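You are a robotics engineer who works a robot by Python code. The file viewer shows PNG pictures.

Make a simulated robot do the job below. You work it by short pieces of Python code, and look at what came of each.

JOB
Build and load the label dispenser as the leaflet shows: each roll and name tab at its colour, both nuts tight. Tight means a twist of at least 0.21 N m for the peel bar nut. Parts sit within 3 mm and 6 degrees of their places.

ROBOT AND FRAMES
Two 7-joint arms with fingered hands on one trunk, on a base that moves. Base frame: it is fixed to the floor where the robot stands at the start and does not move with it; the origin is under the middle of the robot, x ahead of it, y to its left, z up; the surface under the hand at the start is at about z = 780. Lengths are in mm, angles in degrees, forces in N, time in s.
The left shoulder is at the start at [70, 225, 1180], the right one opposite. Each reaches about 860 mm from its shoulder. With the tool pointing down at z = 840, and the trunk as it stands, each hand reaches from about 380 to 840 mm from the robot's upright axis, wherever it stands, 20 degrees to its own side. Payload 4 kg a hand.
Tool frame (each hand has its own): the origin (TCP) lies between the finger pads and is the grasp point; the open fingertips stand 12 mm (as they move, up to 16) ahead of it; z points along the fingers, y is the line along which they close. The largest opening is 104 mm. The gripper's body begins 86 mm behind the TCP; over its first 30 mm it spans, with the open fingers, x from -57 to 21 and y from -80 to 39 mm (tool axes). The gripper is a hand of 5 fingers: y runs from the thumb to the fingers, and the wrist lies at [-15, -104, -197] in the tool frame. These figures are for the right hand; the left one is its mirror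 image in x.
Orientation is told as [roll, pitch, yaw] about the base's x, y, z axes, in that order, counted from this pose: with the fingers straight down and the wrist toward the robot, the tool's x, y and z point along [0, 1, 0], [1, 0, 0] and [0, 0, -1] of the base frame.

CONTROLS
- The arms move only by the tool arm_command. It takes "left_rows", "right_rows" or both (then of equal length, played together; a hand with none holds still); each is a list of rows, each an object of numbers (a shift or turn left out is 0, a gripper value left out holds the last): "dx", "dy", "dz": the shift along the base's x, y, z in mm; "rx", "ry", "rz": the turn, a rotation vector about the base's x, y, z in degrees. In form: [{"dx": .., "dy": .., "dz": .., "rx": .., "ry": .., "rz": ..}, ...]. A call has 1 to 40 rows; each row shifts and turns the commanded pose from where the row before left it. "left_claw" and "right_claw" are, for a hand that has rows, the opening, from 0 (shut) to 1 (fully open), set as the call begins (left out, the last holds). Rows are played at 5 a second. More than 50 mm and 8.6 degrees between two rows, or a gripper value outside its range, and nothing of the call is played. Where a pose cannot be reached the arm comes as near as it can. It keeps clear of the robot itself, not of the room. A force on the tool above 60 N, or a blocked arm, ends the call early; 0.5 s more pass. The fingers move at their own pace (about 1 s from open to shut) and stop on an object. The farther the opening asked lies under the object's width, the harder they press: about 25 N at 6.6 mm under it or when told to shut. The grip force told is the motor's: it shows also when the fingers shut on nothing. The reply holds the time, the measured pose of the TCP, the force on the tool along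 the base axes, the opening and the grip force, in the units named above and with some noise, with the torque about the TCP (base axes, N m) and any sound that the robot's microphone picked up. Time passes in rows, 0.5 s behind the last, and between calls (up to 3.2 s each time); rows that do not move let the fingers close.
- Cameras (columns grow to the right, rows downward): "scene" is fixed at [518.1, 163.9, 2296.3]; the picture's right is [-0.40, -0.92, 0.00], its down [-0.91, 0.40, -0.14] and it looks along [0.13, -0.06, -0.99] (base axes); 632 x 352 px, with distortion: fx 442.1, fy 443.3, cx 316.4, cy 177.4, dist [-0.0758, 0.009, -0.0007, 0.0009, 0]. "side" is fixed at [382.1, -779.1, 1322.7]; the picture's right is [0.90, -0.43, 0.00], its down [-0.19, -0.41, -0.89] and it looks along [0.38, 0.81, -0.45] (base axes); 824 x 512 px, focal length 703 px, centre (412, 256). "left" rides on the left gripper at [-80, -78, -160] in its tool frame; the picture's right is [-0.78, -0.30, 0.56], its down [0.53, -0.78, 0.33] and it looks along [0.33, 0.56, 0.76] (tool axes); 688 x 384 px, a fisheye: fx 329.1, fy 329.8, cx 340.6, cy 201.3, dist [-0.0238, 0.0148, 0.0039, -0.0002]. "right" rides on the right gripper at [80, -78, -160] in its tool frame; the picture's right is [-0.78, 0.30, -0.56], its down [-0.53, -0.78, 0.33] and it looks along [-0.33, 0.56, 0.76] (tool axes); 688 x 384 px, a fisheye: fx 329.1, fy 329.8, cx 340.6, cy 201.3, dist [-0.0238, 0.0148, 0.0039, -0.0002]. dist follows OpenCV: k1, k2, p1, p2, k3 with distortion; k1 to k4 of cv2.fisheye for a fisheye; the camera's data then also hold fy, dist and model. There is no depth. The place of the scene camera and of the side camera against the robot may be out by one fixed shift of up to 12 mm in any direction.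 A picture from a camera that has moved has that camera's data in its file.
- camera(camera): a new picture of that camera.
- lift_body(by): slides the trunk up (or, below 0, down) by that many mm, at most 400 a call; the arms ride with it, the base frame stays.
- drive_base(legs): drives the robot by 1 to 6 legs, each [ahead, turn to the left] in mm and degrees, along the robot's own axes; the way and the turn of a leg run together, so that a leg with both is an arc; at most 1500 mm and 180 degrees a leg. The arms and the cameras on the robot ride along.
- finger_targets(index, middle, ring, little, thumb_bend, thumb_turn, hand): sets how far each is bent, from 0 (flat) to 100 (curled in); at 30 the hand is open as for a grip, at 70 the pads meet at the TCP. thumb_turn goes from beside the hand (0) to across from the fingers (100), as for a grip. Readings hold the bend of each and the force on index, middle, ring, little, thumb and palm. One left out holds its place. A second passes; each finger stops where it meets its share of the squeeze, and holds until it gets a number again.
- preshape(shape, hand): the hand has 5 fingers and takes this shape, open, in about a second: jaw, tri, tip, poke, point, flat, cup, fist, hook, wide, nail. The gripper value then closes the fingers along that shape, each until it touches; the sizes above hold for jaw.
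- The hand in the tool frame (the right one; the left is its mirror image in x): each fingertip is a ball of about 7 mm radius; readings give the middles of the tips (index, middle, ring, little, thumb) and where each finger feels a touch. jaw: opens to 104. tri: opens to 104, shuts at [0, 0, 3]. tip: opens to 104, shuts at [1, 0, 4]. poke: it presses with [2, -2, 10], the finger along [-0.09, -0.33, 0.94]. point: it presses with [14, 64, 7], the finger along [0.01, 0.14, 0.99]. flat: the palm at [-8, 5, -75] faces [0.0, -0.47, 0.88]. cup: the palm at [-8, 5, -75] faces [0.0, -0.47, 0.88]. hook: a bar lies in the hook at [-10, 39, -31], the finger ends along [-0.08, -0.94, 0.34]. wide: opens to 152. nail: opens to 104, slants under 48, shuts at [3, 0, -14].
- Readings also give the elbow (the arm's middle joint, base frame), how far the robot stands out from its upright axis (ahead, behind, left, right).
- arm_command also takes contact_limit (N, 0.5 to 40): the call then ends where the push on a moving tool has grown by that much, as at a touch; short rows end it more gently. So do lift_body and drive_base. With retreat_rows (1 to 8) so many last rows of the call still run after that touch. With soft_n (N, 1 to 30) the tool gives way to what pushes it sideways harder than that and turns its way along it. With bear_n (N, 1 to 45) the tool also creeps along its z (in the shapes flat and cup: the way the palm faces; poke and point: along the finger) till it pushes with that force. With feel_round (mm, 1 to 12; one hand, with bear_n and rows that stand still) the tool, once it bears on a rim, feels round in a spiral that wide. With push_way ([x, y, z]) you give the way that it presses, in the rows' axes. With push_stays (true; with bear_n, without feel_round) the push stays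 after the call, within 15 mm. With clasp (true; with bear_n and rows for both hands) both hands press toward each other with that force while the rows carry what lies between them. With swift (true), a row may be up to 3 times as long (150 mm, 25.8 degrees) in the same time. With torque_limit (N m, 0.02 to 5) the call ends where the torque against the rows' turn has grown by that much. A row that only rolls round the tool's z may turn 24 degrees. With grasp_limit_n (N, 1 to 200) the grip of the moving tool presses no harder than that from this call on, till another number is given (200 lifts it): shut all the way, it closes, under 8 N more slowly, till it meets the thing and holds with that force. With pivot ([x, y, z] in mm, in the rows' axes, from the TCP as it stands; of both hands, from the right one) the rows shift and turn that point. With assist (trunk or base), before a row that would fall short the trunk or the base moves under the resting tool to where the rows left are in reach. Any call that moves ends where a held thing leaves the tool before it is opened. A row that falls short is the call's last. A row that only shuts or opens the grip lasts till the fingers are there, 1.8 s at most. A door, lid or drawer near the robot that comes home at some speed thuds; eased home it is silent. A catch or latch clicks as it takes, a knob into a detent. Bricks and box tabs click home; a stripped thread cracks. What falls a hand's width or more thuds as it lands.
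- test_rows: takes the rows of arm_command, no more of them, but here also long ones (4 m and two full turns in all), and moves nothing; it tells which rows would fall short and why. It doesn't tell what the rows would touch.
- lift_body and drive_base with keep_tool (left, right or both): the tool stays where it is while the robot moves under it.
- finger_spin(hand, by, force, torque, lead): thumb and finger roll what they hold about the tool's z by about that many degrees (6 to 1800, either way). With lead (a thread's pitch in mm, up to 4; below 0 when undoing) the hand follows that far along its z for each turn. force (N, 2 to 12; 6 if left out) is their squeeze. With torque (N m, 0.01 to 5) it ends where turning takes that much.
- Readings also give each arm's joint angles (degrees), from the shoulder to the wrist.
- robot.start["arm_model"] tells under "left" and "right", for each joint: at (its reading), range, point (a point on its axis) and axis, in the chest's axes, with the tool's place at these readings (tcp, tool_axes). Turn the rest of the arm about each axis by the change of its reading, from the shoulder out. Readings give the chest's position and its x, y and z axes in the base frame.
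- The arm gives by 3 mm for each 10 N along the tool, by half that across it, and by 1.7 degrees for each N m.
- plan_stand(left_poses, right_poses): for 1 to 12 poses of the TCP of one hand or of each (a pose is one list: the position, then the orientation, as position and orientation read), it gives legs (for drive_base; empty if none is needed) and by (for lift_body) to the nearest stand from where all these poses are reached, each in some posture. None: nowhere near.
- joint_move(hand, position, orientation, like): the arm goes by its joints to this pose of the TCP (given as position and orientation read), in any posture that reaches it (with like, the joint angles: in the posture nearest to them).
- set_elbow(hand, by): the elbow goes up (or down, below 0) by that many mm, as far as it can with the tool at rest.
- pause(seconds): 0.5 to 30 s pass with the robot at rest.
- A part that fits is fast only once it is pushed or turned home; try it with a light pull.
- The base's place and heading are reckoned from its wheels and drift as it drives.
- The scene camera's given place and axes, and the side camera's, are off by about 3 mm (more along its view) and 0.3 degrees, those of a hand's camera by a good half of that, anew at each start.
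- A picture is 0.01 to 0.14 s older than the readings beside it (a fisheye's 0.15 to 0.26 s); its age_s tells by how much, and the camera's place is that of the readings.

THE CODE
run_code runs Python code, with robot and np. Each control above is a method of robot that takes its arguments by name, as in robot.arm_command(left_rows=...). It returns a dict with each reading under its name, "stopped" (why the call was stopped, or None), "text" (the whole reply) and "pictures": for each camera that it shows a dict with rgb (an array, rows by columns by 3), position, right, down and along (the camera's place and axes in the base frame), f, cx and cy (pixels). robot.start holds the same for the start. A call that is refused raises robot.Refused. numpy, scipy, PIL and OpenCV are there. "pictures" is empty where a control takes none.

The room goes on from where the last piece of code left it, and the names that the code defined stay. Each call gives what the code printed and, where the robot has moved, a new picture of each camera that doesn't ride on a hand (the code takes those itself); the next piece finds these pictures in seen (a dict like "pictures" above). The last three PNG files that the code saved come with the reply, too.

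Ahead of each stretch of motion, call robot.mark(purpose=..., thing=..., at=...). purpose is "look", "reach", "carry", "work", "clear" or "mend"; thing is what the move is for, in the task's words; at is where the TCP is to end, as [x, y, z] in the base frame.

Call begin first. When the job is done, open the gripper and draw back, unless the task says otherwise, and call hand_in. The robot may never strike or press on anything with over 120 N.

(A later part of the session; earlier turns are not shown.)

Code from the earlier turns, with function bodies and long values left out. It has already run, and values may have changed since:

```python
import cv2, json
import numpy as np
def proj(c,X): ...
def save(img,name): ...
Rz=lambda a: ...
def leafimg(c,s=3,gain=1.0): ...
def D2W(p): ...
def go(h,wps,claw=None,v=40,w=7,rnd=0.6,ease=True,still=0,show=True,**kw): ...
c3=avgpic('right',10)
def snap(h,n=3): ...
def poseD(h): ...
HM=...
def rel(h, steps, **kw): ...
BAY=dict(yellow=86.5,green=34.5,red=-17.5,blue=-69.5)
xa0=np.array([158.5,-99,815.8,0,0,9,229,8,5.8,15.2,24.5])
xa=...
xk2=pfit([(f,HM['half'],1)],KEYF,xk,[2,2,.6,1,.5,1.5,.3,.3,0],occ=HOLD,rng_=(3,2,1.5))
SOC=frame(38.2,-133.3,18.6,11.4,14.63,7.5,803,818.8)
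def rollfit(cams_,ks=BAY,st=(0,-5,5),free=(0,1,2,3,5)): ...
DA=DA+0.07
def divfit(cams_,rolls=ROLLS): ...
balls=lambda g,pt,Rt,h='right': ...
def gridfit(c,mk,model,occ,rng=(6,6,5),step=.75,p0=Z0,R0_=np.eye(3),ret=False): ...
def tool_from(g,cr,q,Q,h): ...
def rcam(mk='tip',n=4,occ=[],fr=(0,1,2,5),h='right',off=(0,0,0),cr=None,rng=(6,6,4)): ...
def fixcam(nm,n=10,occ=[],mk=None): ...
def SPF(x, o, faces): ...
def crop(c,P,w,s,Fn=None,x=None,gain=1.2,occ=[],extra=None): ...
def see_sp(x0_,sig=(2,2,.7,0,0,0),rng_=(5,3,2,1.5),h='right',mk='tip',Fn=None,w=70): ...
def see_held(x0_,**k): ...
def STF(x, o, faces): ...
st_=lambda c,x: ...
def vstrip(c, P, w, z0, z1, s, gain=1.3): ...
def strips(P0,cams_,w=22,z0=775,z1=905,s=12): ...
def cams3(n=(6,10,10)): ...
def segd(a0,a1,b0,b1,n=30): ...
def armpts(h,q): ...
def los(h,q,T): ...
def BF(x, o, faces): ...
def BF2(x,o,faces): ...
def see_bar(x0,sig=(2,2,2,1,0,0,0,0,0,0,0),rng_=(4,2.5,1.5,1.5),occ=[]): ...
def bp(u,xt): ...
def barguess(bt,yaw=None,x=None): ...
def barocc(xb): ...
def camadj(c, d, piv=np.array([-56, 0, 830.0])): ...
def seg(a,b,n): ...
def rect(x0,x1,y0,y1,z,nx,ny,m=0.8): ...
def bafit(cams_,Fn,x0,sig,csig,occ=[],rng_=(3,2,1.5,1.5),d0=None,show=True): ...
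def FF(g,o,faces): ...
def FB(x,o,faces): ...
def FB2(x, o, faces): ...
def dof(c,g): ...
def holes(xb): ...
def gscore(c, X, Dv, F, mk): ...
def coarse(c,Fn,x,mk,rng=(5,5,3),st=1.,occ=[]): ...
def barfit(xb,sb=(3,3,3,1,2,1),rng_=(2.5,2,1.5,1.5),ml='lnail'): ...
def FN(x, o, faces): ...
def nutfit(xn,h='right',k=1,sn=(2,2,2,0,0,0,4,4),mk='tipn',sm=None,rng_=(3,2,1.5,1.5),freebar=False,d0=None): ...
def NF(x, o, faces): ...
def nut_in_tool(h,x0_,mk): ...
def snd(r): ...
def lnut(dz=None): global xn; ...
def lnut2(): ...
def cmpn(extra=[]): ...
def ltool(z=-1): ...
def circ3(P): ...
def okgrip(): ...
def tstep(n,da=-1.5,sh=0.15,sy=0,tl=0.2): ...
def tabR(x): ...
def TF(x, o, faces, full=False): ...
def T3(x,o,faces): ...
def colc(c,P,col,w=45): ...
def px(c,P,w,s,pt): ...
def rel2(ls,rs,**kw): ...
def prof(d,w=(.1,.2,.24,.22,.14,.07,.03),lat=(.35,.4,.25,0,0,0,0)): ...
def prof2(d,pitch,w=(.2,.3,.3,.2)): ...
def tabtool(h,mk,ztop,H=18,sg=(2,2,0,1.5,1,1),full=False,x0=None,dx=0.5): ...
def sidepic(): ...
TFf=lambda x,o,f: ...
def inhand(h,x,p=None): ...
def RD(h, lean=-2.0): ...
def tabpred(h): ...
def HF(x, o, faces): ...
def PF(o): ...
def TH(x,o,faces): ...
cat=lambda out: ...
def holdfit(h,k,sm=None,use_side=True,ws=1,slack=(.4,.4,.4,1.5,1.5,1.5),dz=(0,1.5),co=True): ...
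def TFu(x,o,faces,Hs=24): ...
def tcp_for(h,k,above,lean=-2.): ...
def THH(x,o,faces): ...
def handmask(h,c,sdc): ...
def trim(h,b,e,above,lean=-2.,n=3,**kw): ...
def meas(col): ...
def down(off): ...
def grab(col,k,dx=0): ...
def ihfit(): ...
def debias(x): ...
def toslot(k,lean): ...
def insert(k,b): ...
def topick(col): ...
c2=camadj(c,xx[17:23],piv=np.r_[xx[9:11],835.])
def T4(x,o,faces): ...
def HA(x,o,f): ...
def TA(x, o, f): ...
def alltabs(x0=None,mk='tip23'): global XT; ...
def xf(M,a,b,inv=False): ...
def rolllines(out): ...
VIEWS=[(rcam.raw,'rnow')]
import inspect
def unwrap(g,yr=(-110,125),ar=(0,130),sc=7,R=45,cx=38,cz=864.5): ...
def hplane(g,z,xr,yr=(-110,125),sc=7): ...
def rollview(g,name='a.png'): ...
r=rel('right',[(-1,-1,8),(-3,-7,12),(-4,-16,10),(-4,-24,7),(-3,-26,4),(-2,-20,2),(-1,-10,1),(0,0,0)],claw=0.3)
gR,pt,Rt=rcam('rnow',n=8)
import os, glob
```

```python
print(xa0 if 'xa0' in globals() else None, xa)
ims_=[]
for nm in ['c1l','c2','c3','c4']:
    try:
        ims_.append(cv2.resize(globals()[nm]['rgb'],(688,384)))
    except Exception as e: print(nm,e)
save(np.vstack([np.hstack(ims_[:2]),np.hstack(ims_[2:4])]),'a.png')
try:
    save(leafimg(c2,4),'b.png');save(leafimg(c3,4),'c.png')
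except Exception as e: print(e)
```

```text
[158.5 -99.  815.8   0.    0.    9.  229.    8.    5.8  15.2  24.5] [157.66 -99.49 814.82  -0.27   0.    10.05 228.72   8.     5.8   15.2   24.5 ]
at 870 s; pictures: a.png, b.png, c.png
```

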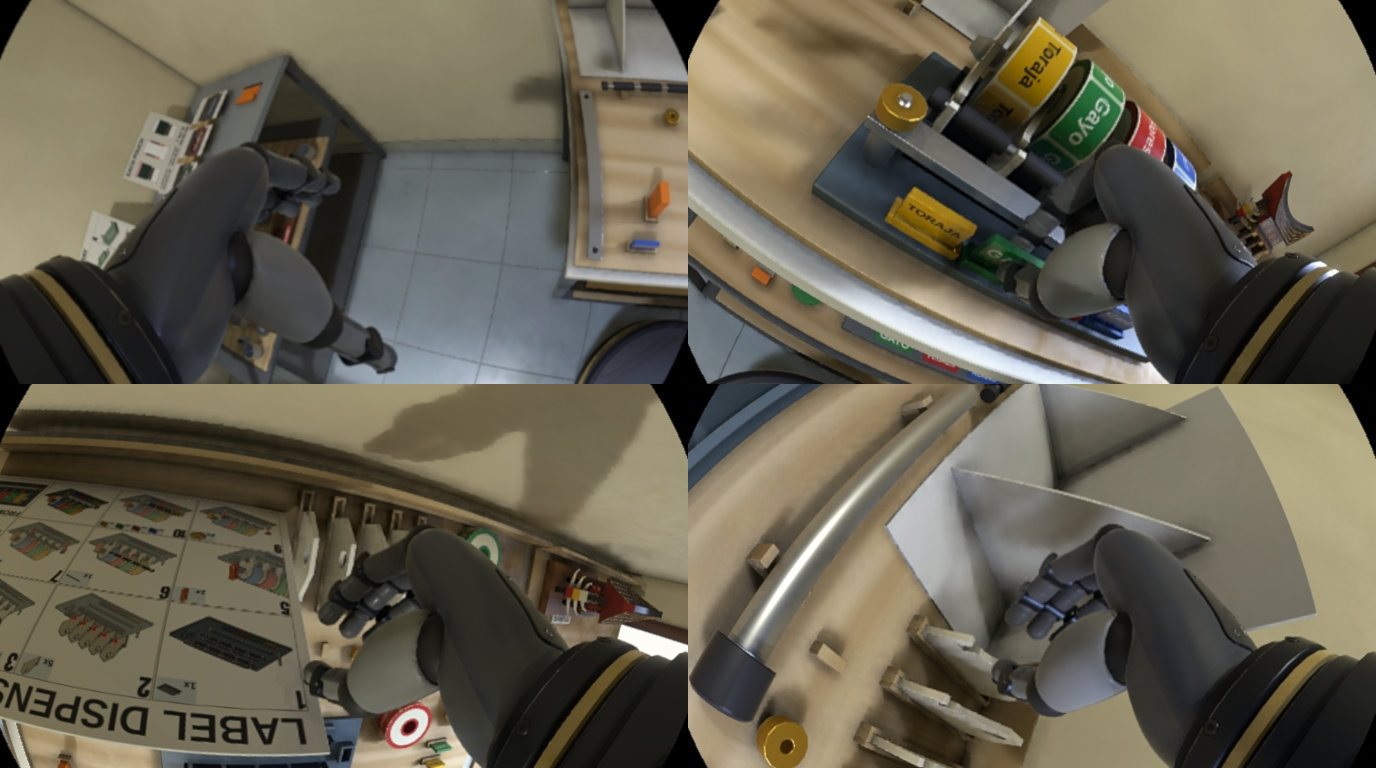

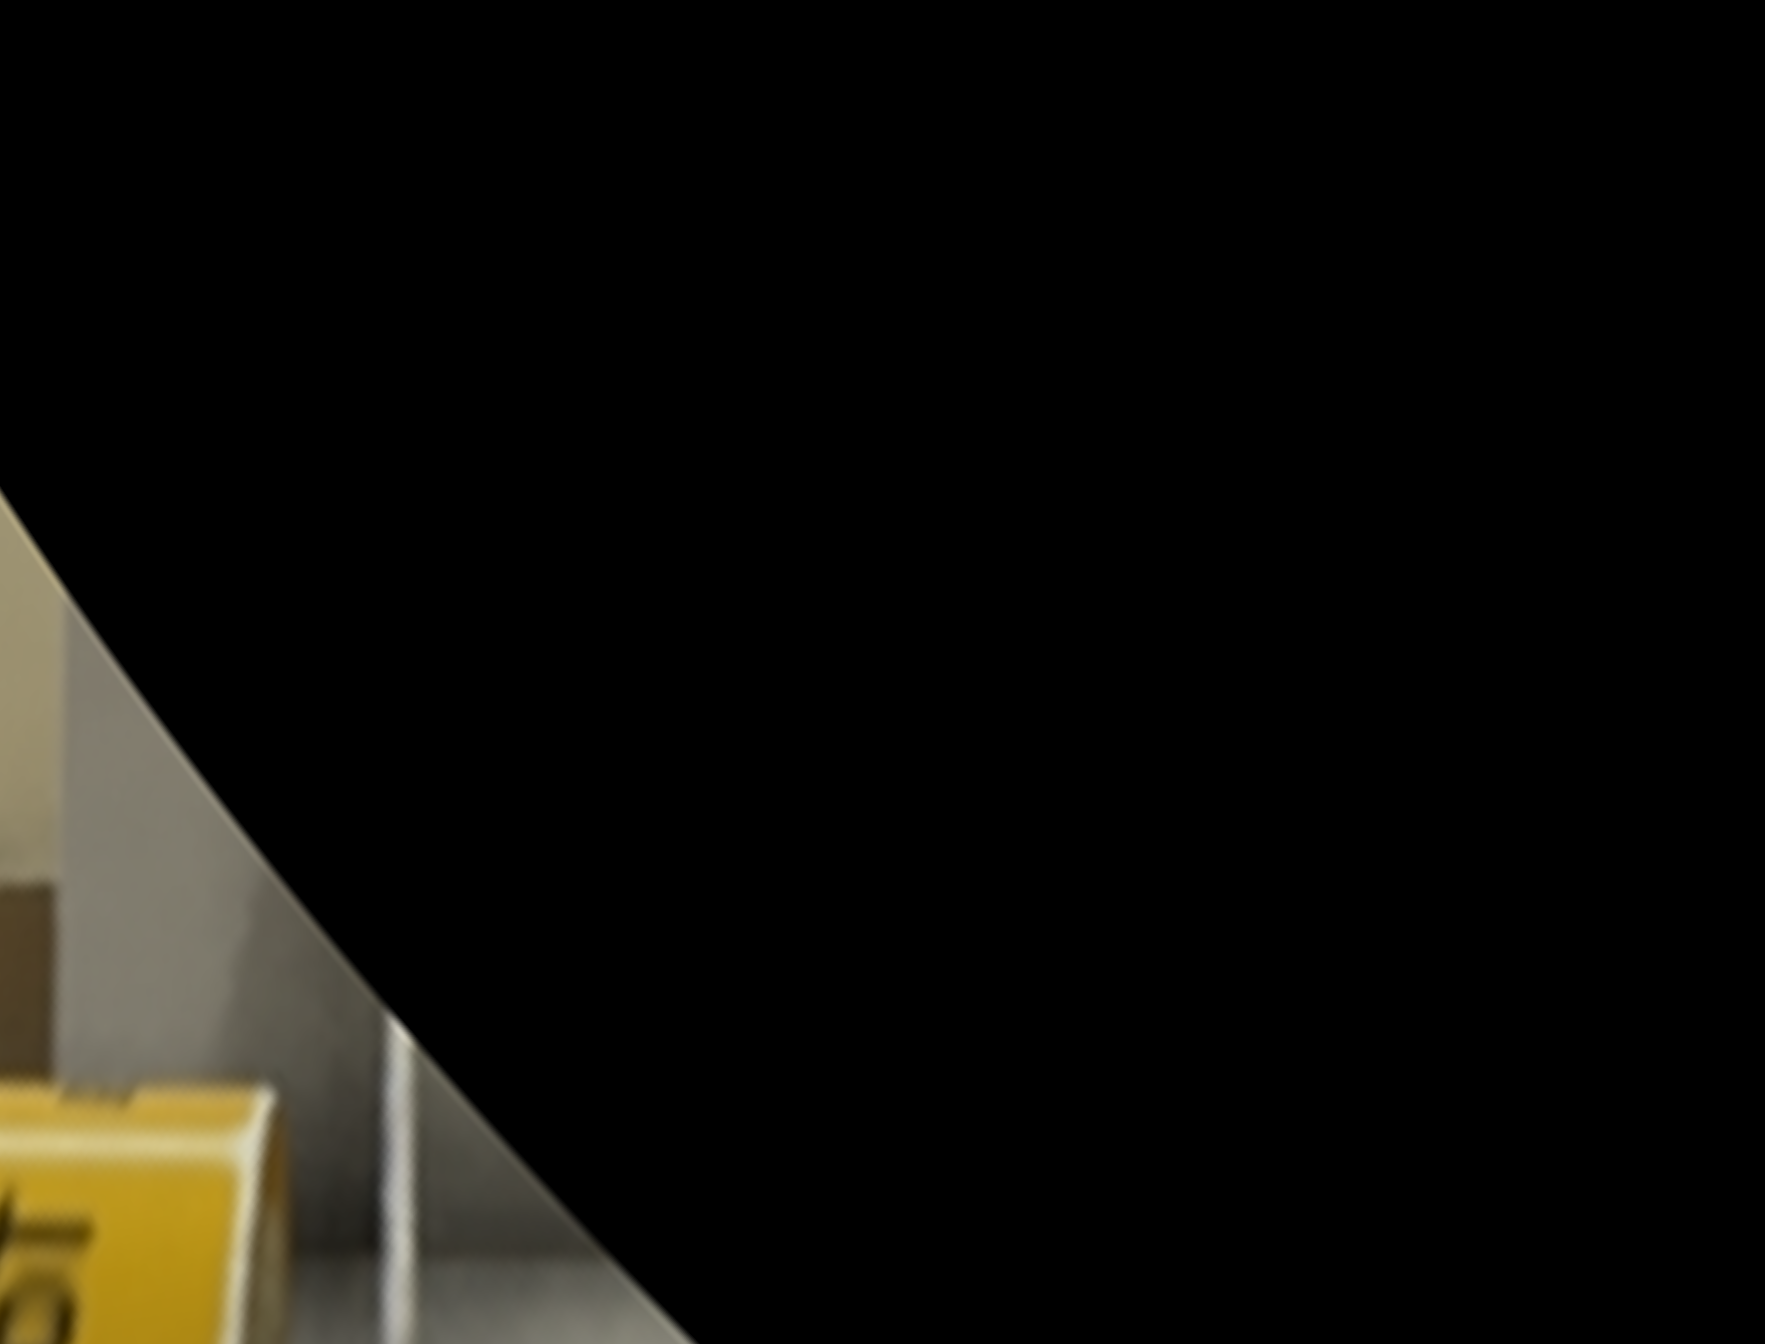

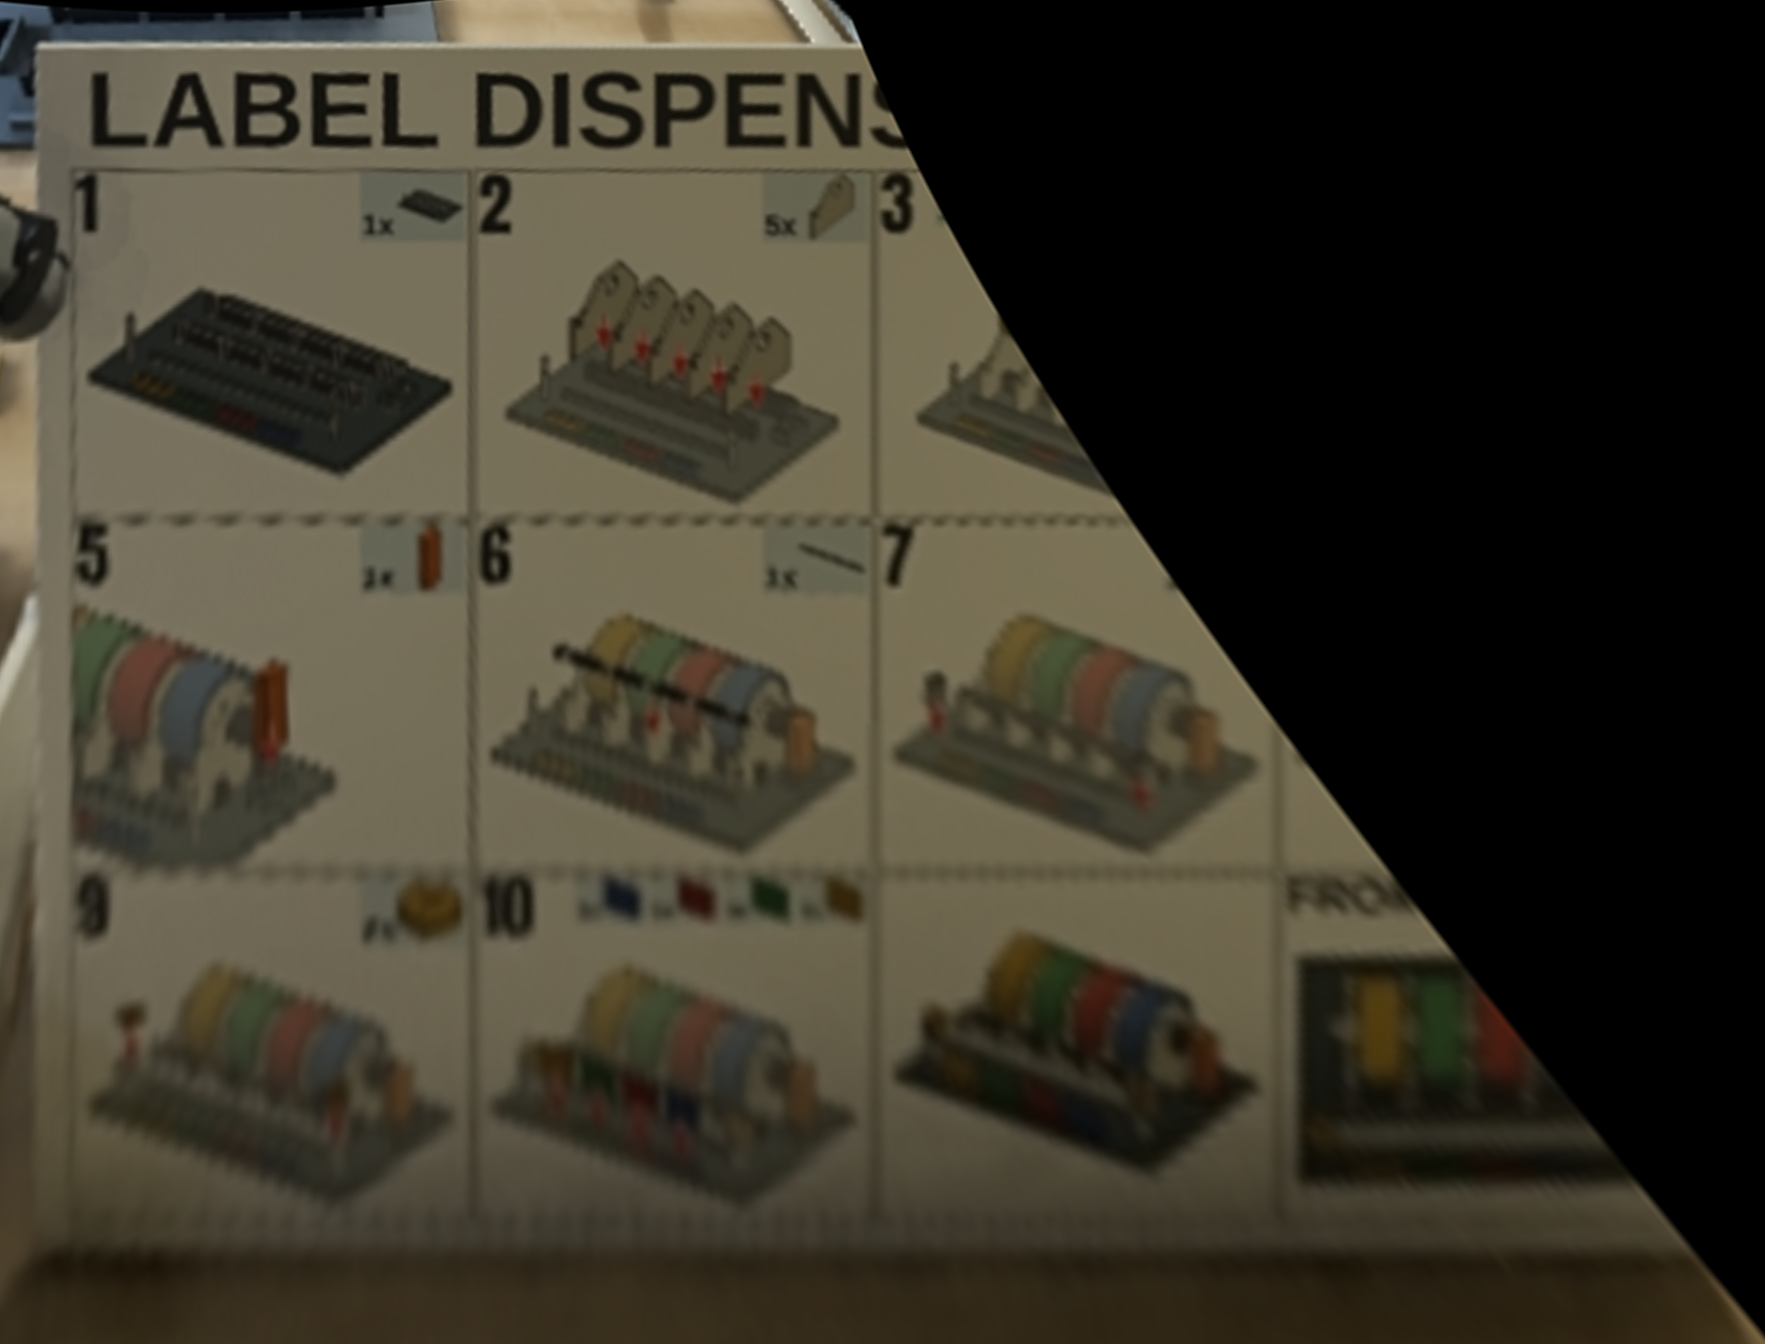

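```python
w=np.array([5,12,19,22,20,14,8]);w=w/w.sum()
stepsR=[(0*a,-170*a,45*a) for a in w]
rowsR=[dict(zip(['dx','dy','dz'],[float(v) for v in Rz(DA)@np.array(s)])) for s in stepsR]
t_=robot.test_rows(right_rows=rowsR);print(t_['text'][:600])
print(poseD('left'))
```

```text
every row is in reach
right fingertips at the last pose, as now bent (base frame): [[574.0, -215.0, 954.0], [539.0, -229.0, 997.0], [536.0, -246.0, 1006.0], [535.0, -257.0, 1011.0], [529.0, -222.0, 944.0]]
(array([-91.73, 339.75, 953.3 ]), array([[ 0.  ,  1.  ,  0.09],
       [ 1.  , -0.  ,  0.  ],
       [ 0.  ,  0.09, -1.  ]]))
at 870 s; pictures: scene, side
```

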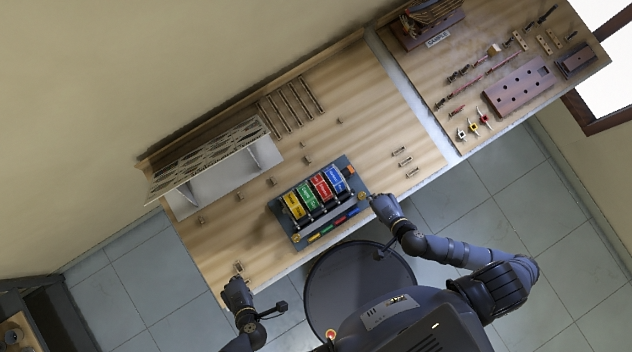

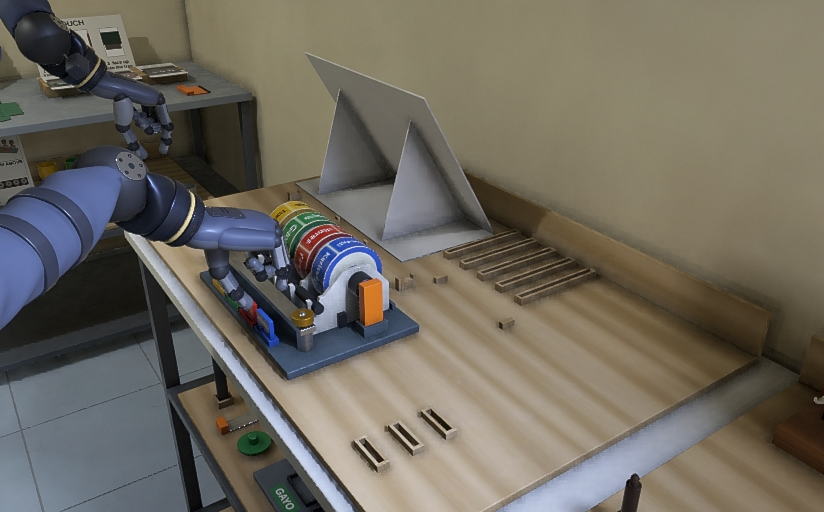

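```python
gR_last=gR
robot.mark(purpose='clear',thing='label dispenser',at=[float(v) for v in D2W([-101,-294,952])])
r=rel2([(0,0,0)],stepsR+[(0,0,0)],left_claw=1.0,right_claw=1.0);print(snd(r))
sdF=sidepic()
x0=np.array([-86,85.5,838,-0.2, -85.6,33.3,838.1,-1.3, -86.4,-18.6,838.4,0, -86.3,-71.2,838.4,0.3])
save(crop(camadj(sdF,np.r_[-.5,0,.1,0,0,0]),[-86,5,825],48,14,TA,x0),'b.png')
save(crop(sdF,[0,0,850],125,6),'a.png')
cF=snap('right',8);save(cv2.resize(cF['rgb'],None,fx=2.2,fy=2.2,interpolation=cv2.INTER_CUBIC),'c.png')
```

```text
t 872.2 left D [-91.58 339.42 953.3 ] ori [ 0.2  -5.4  -0.02] F [-0.34 -0.25 -0.3 ] M [-0.02 -0.01 -0.01] w 96.8 gf 0.1 ff [0.1, 0.0, 0.0, 0.0, 0.1, 0.0] 
   q [-32.5, 89.9, -30.5, 140.3, -18.1, -57.1, 106.9] elb [247.0, 631.4, 1329.0] stopped None
t 872.2 right D [-102.48 -294.58  950.1 ] ori [ -0.1  -12.6   -0.42] F [-0.2   0.74  0.7 ] M [ 0.02  0.03 -0.04] w 96.3 gf 0.1 ff [0.1, 0.1, 0.0, 0.1, 0.1, 0.0] 
   q [-32.2, 69.6, -14.0, 132.0, -6.6, -40.1, 70.1] elb [208.3, -456.9, 1233.6] stopped None
{}
at 876 s; pictures: scene, side, b.png, a.png, c.png
```

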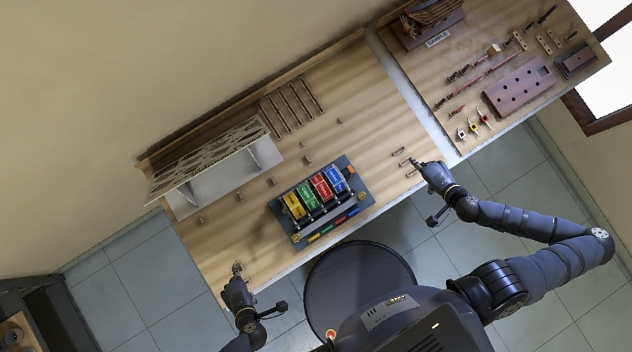

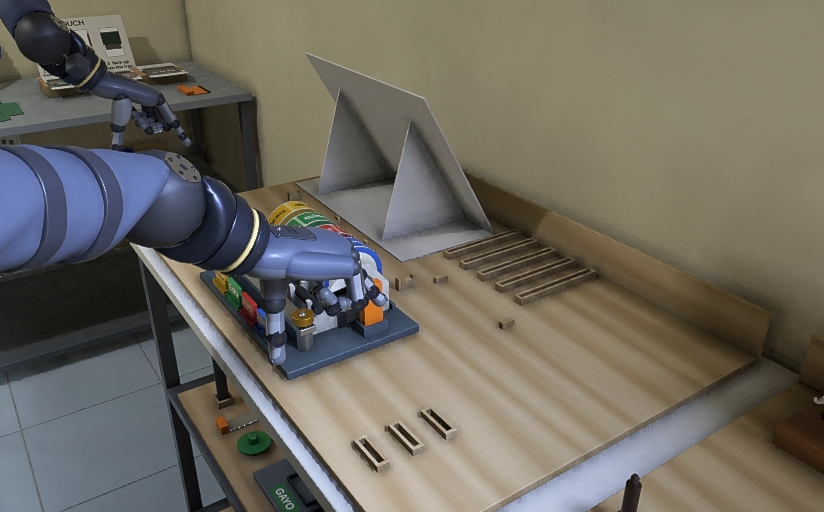

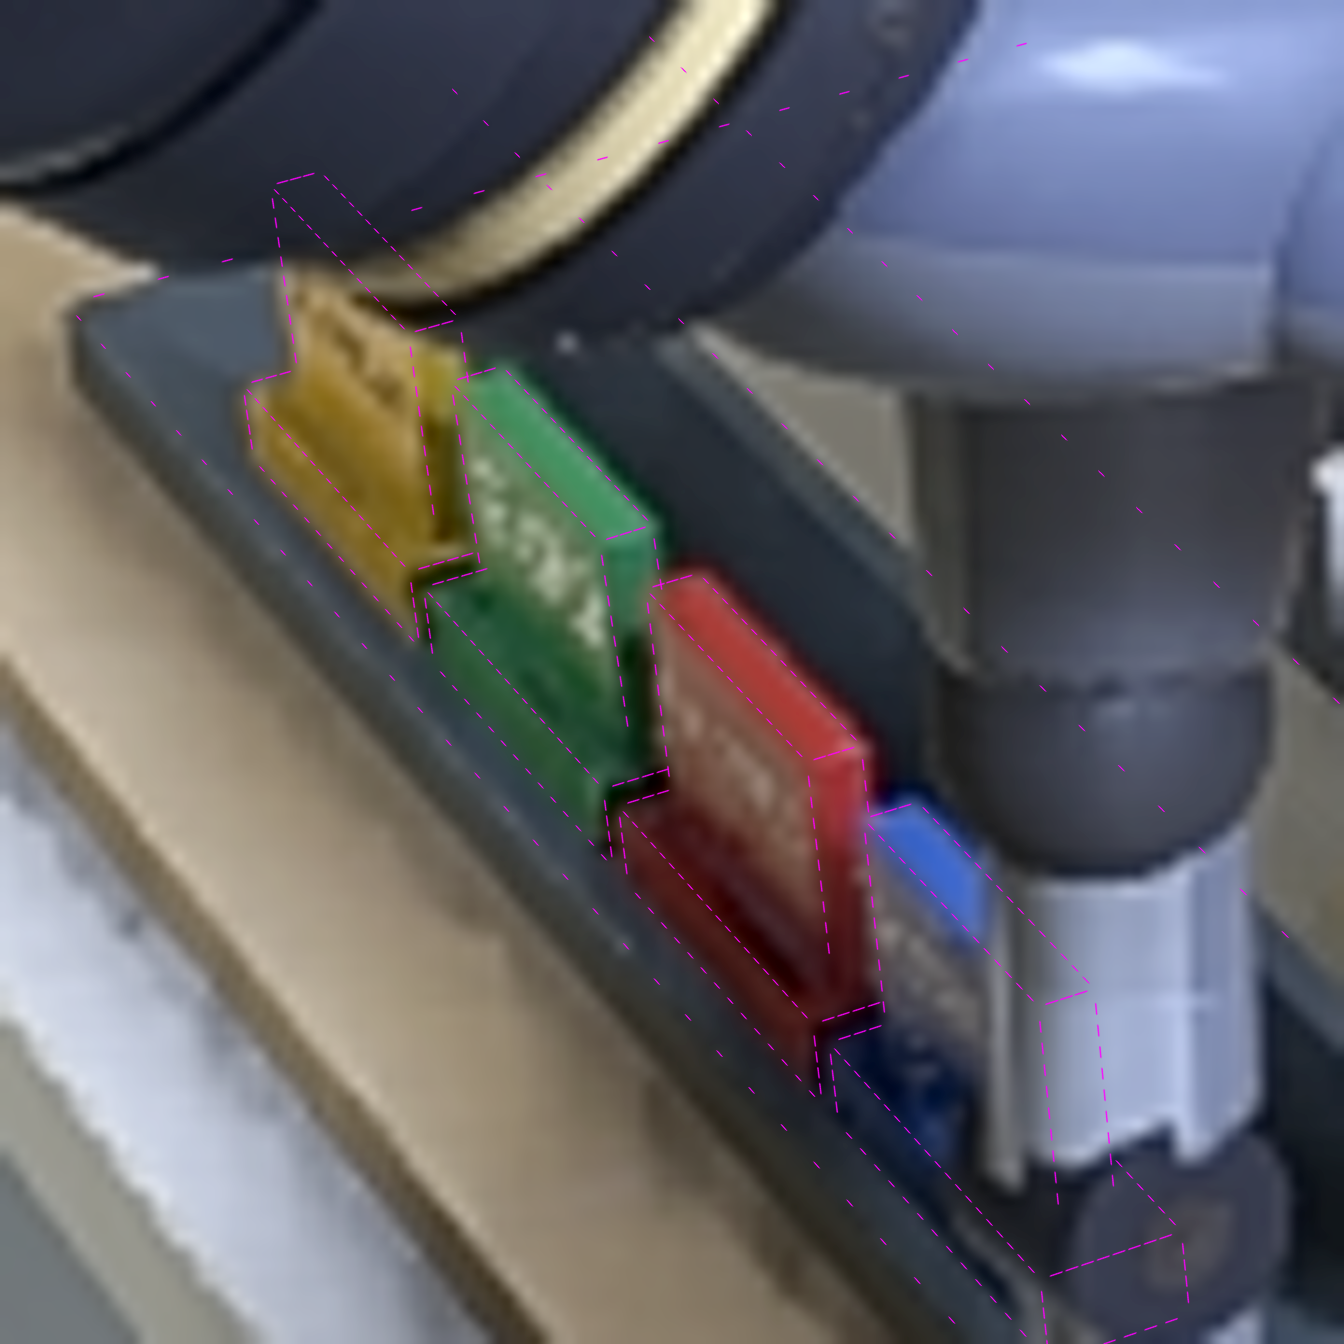

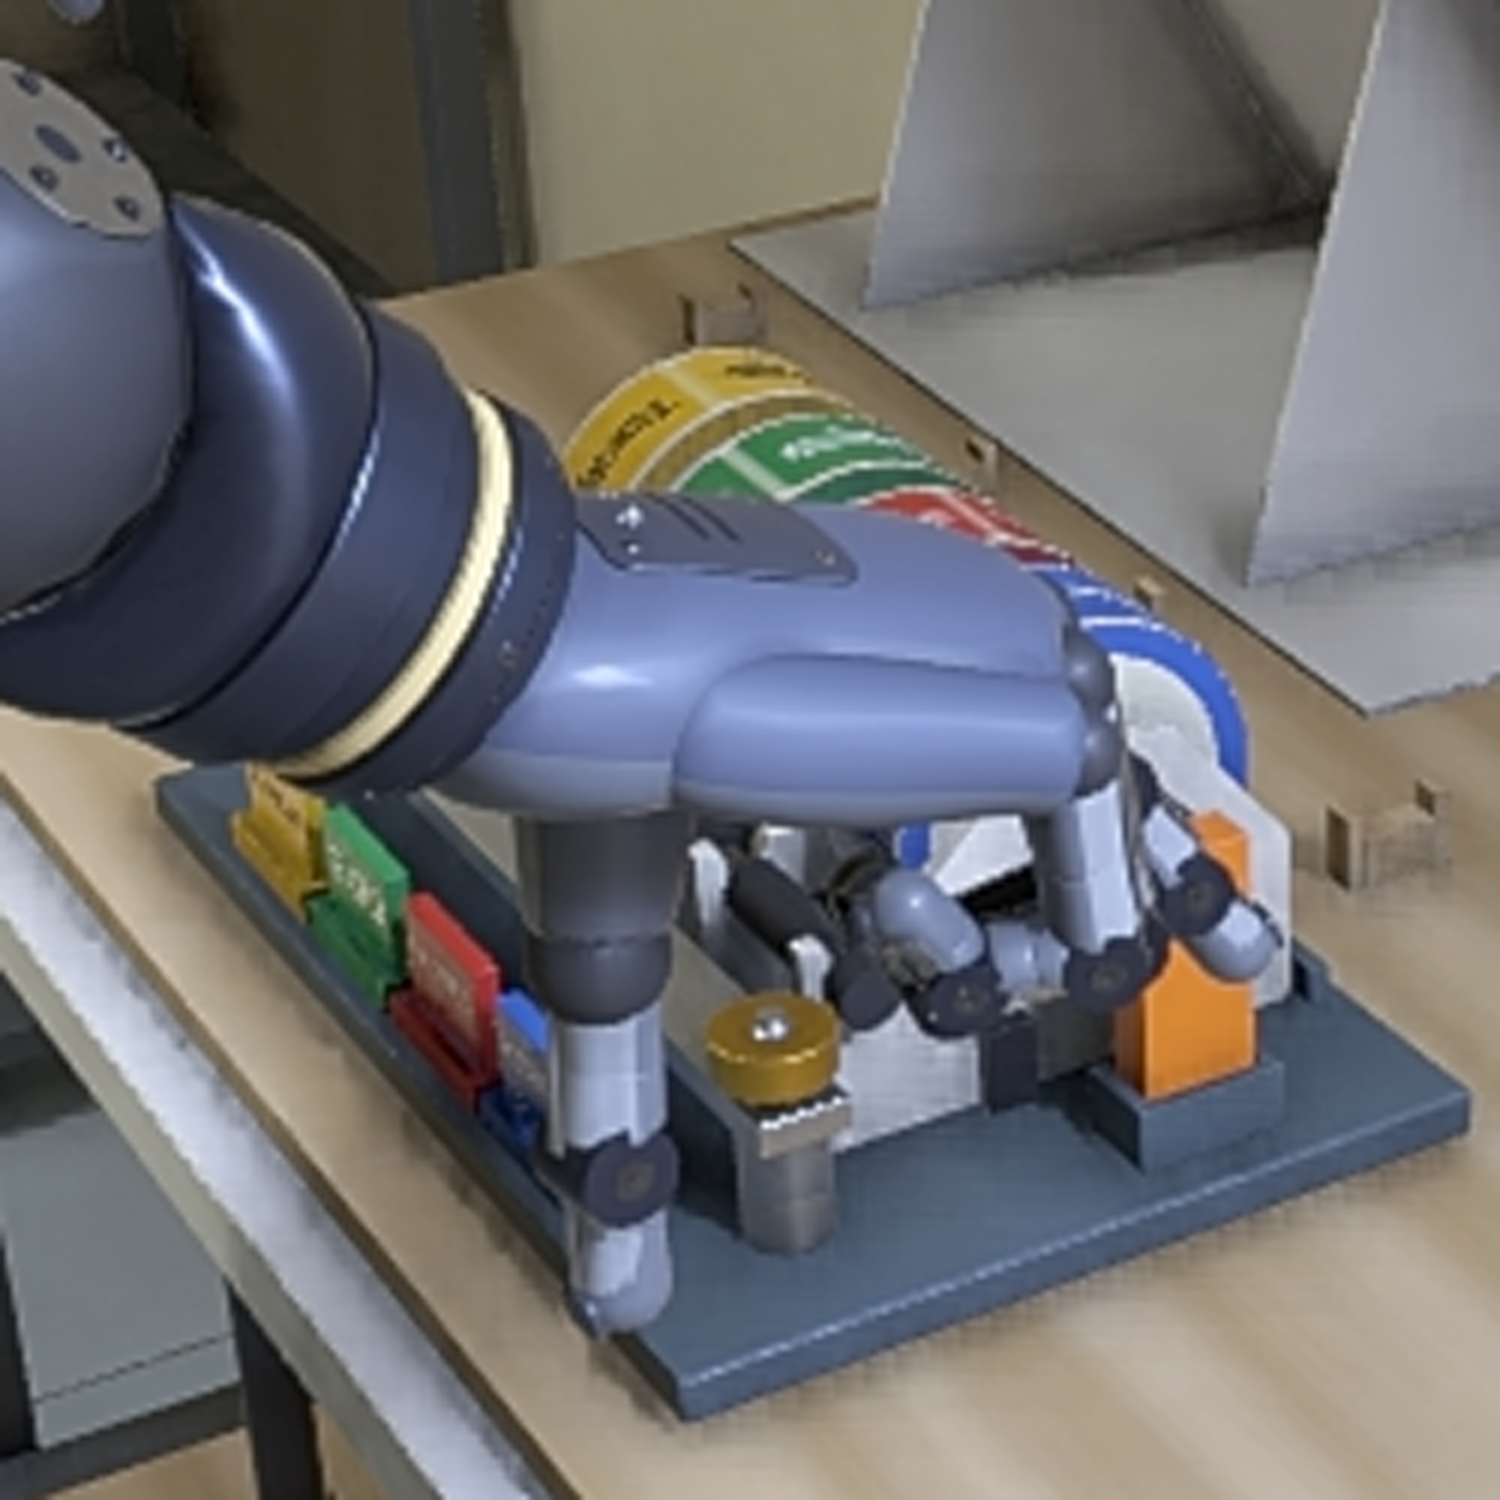

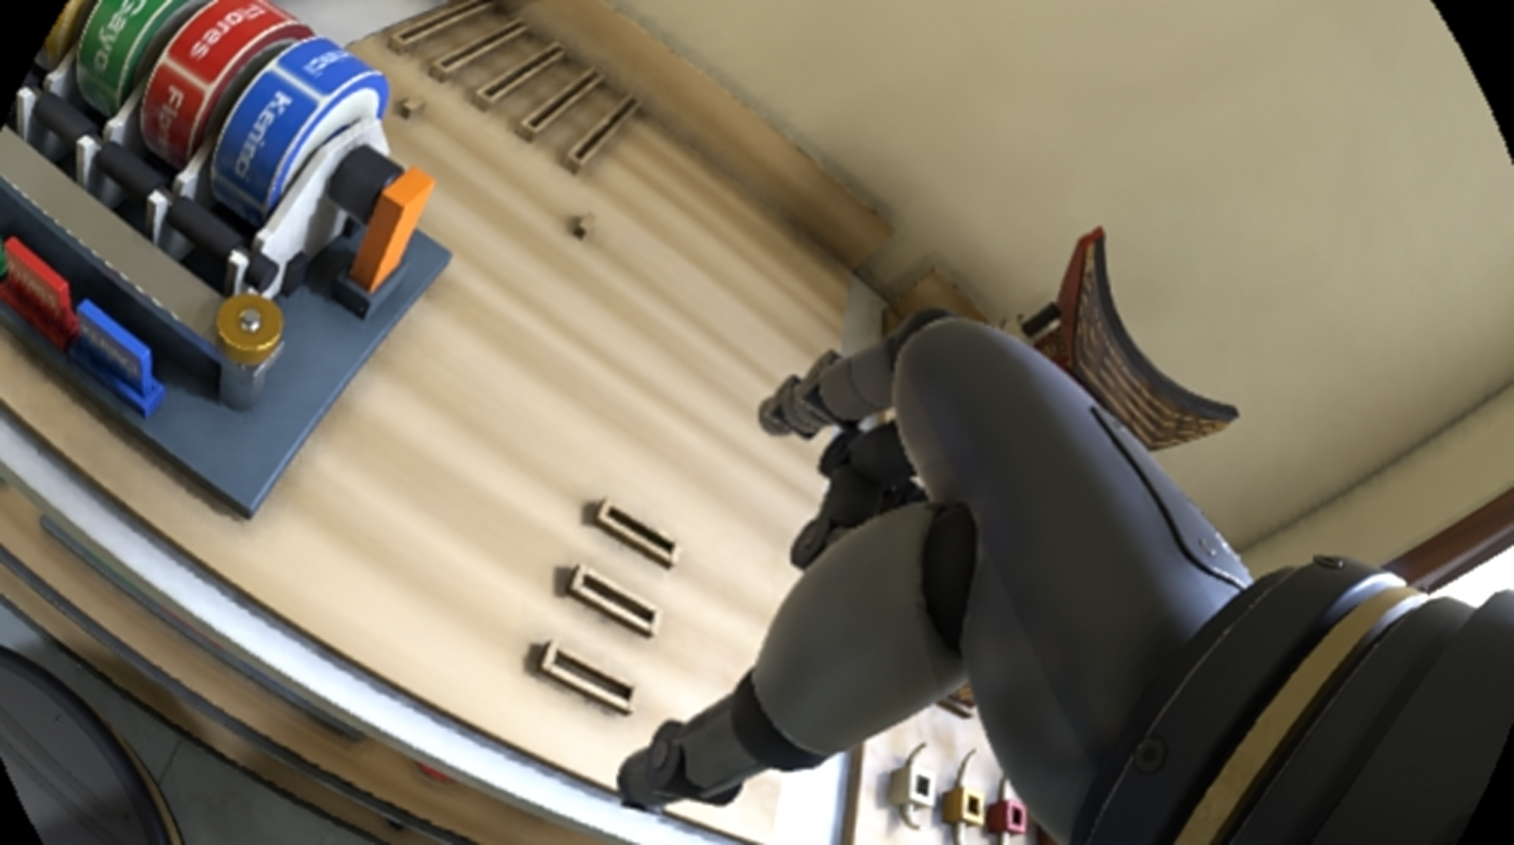

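```python
print(xk2 if 'xk2' in globals() else None, SOC if 'SOC' in globals() and len(str(SOC))<300 else '')
def vplane(g,x,yr,zr,sc=9):
    ys=np.arange(yr[1],yr[0],-1/sc);zs=np.arange(zr[1],zr[0],-1/sc);Y,Z=np.meshgrid(ys,zs)
    P=np.stack([0*Y+x,Y,Z],-1).reshape(-1,3);W=(Rz(DA)@P.T).T+D2W([0,0,0])
    U=proj(g,W).reshape(Y.shape+(2,)).astype(np.float32)
    im=cv2.remap(g['rgb'],U[...,0],U[...,1],cv2.INTER_CUBIC).copy()
    for y in range(int(yr[0]),int(yr[1])):
        if y%10==0: im[::8,min(int((yr[1]-y)*sc),im.shape[1]-1)]=(255,0,255)
    return im
def yplane(g,y,xr,zr,sc=9):
    xs=np.arange(xr[0],xr[1],1/sc);zs=np.arange(zr[1],zr[0],-1/sc);X,Z=np.meshgrid(xs,zs)
    P=np.stack([X,0*X+y,Z],-1).reshape(-1,3);W=(Rz(DA)@P.T).T+D2W([0,0,0])
    U=proj(g,W).reshape(X.shape+(2,)).astype(np.float32)
    im=cv2.remap(g['rgb'],U[...,0],U[...,1],cv2.INTER_CUBIC).copy()
    for x in range(int(xr[0]),int(xr[1])):
        if x%10==0: im[::8,min(int((x-xr[0])*sc),im.shape[1]-1)]=(255,0,255)
    return im
sdU=alltabs.g[1]
A_=vplane(gR_last,25,(-155,-85),(795,895));B_=yplane(sdU,-138,(5,75),(795,895))
save(np.hstack([A_,B_]),'a.png')
```

```text
[-30.72 331.51 864.87   1.02  -0.15  -0.62  27.84  12.83  70.  ]
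at 876 s; pictures: a.png
```

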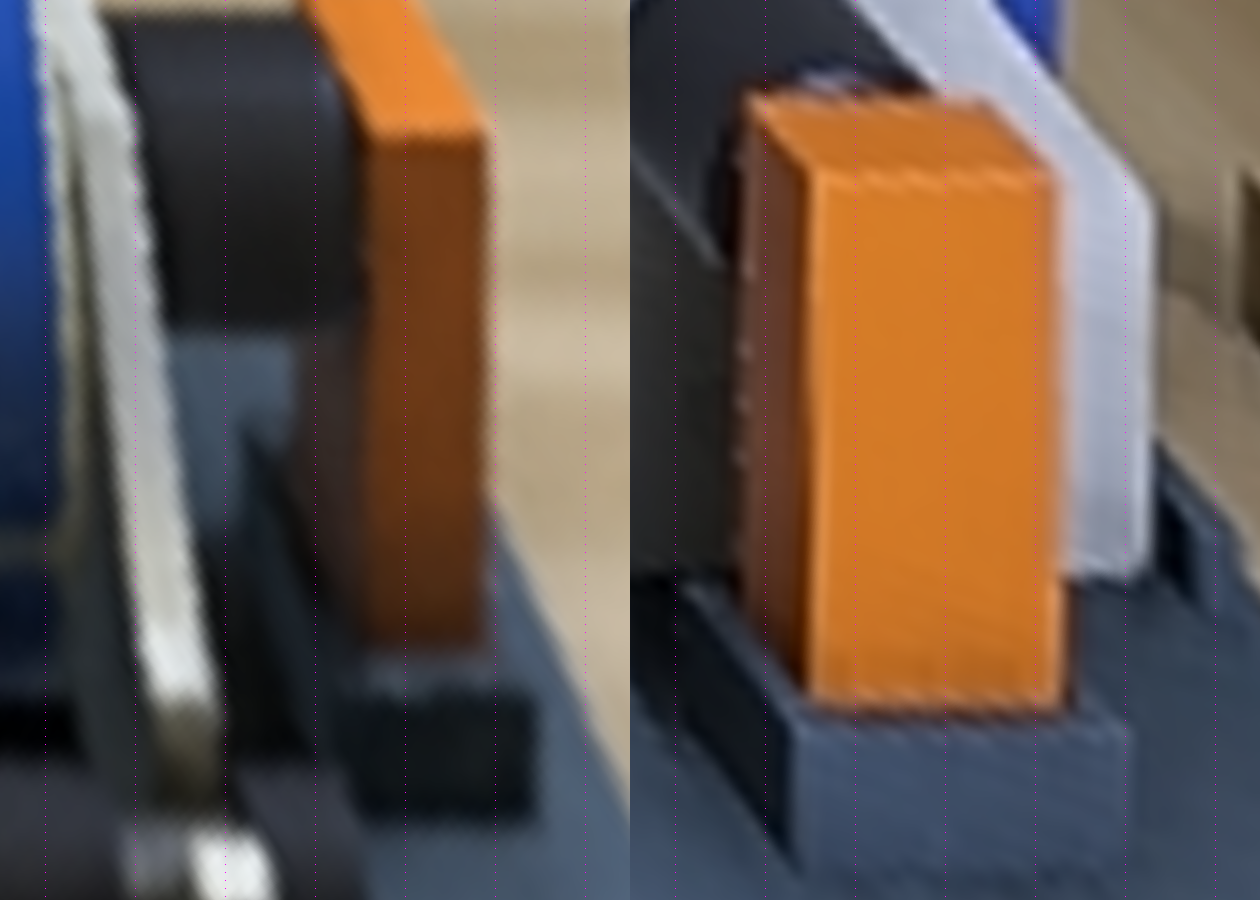

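Request:
hand_in()

```text
Handed in.
```

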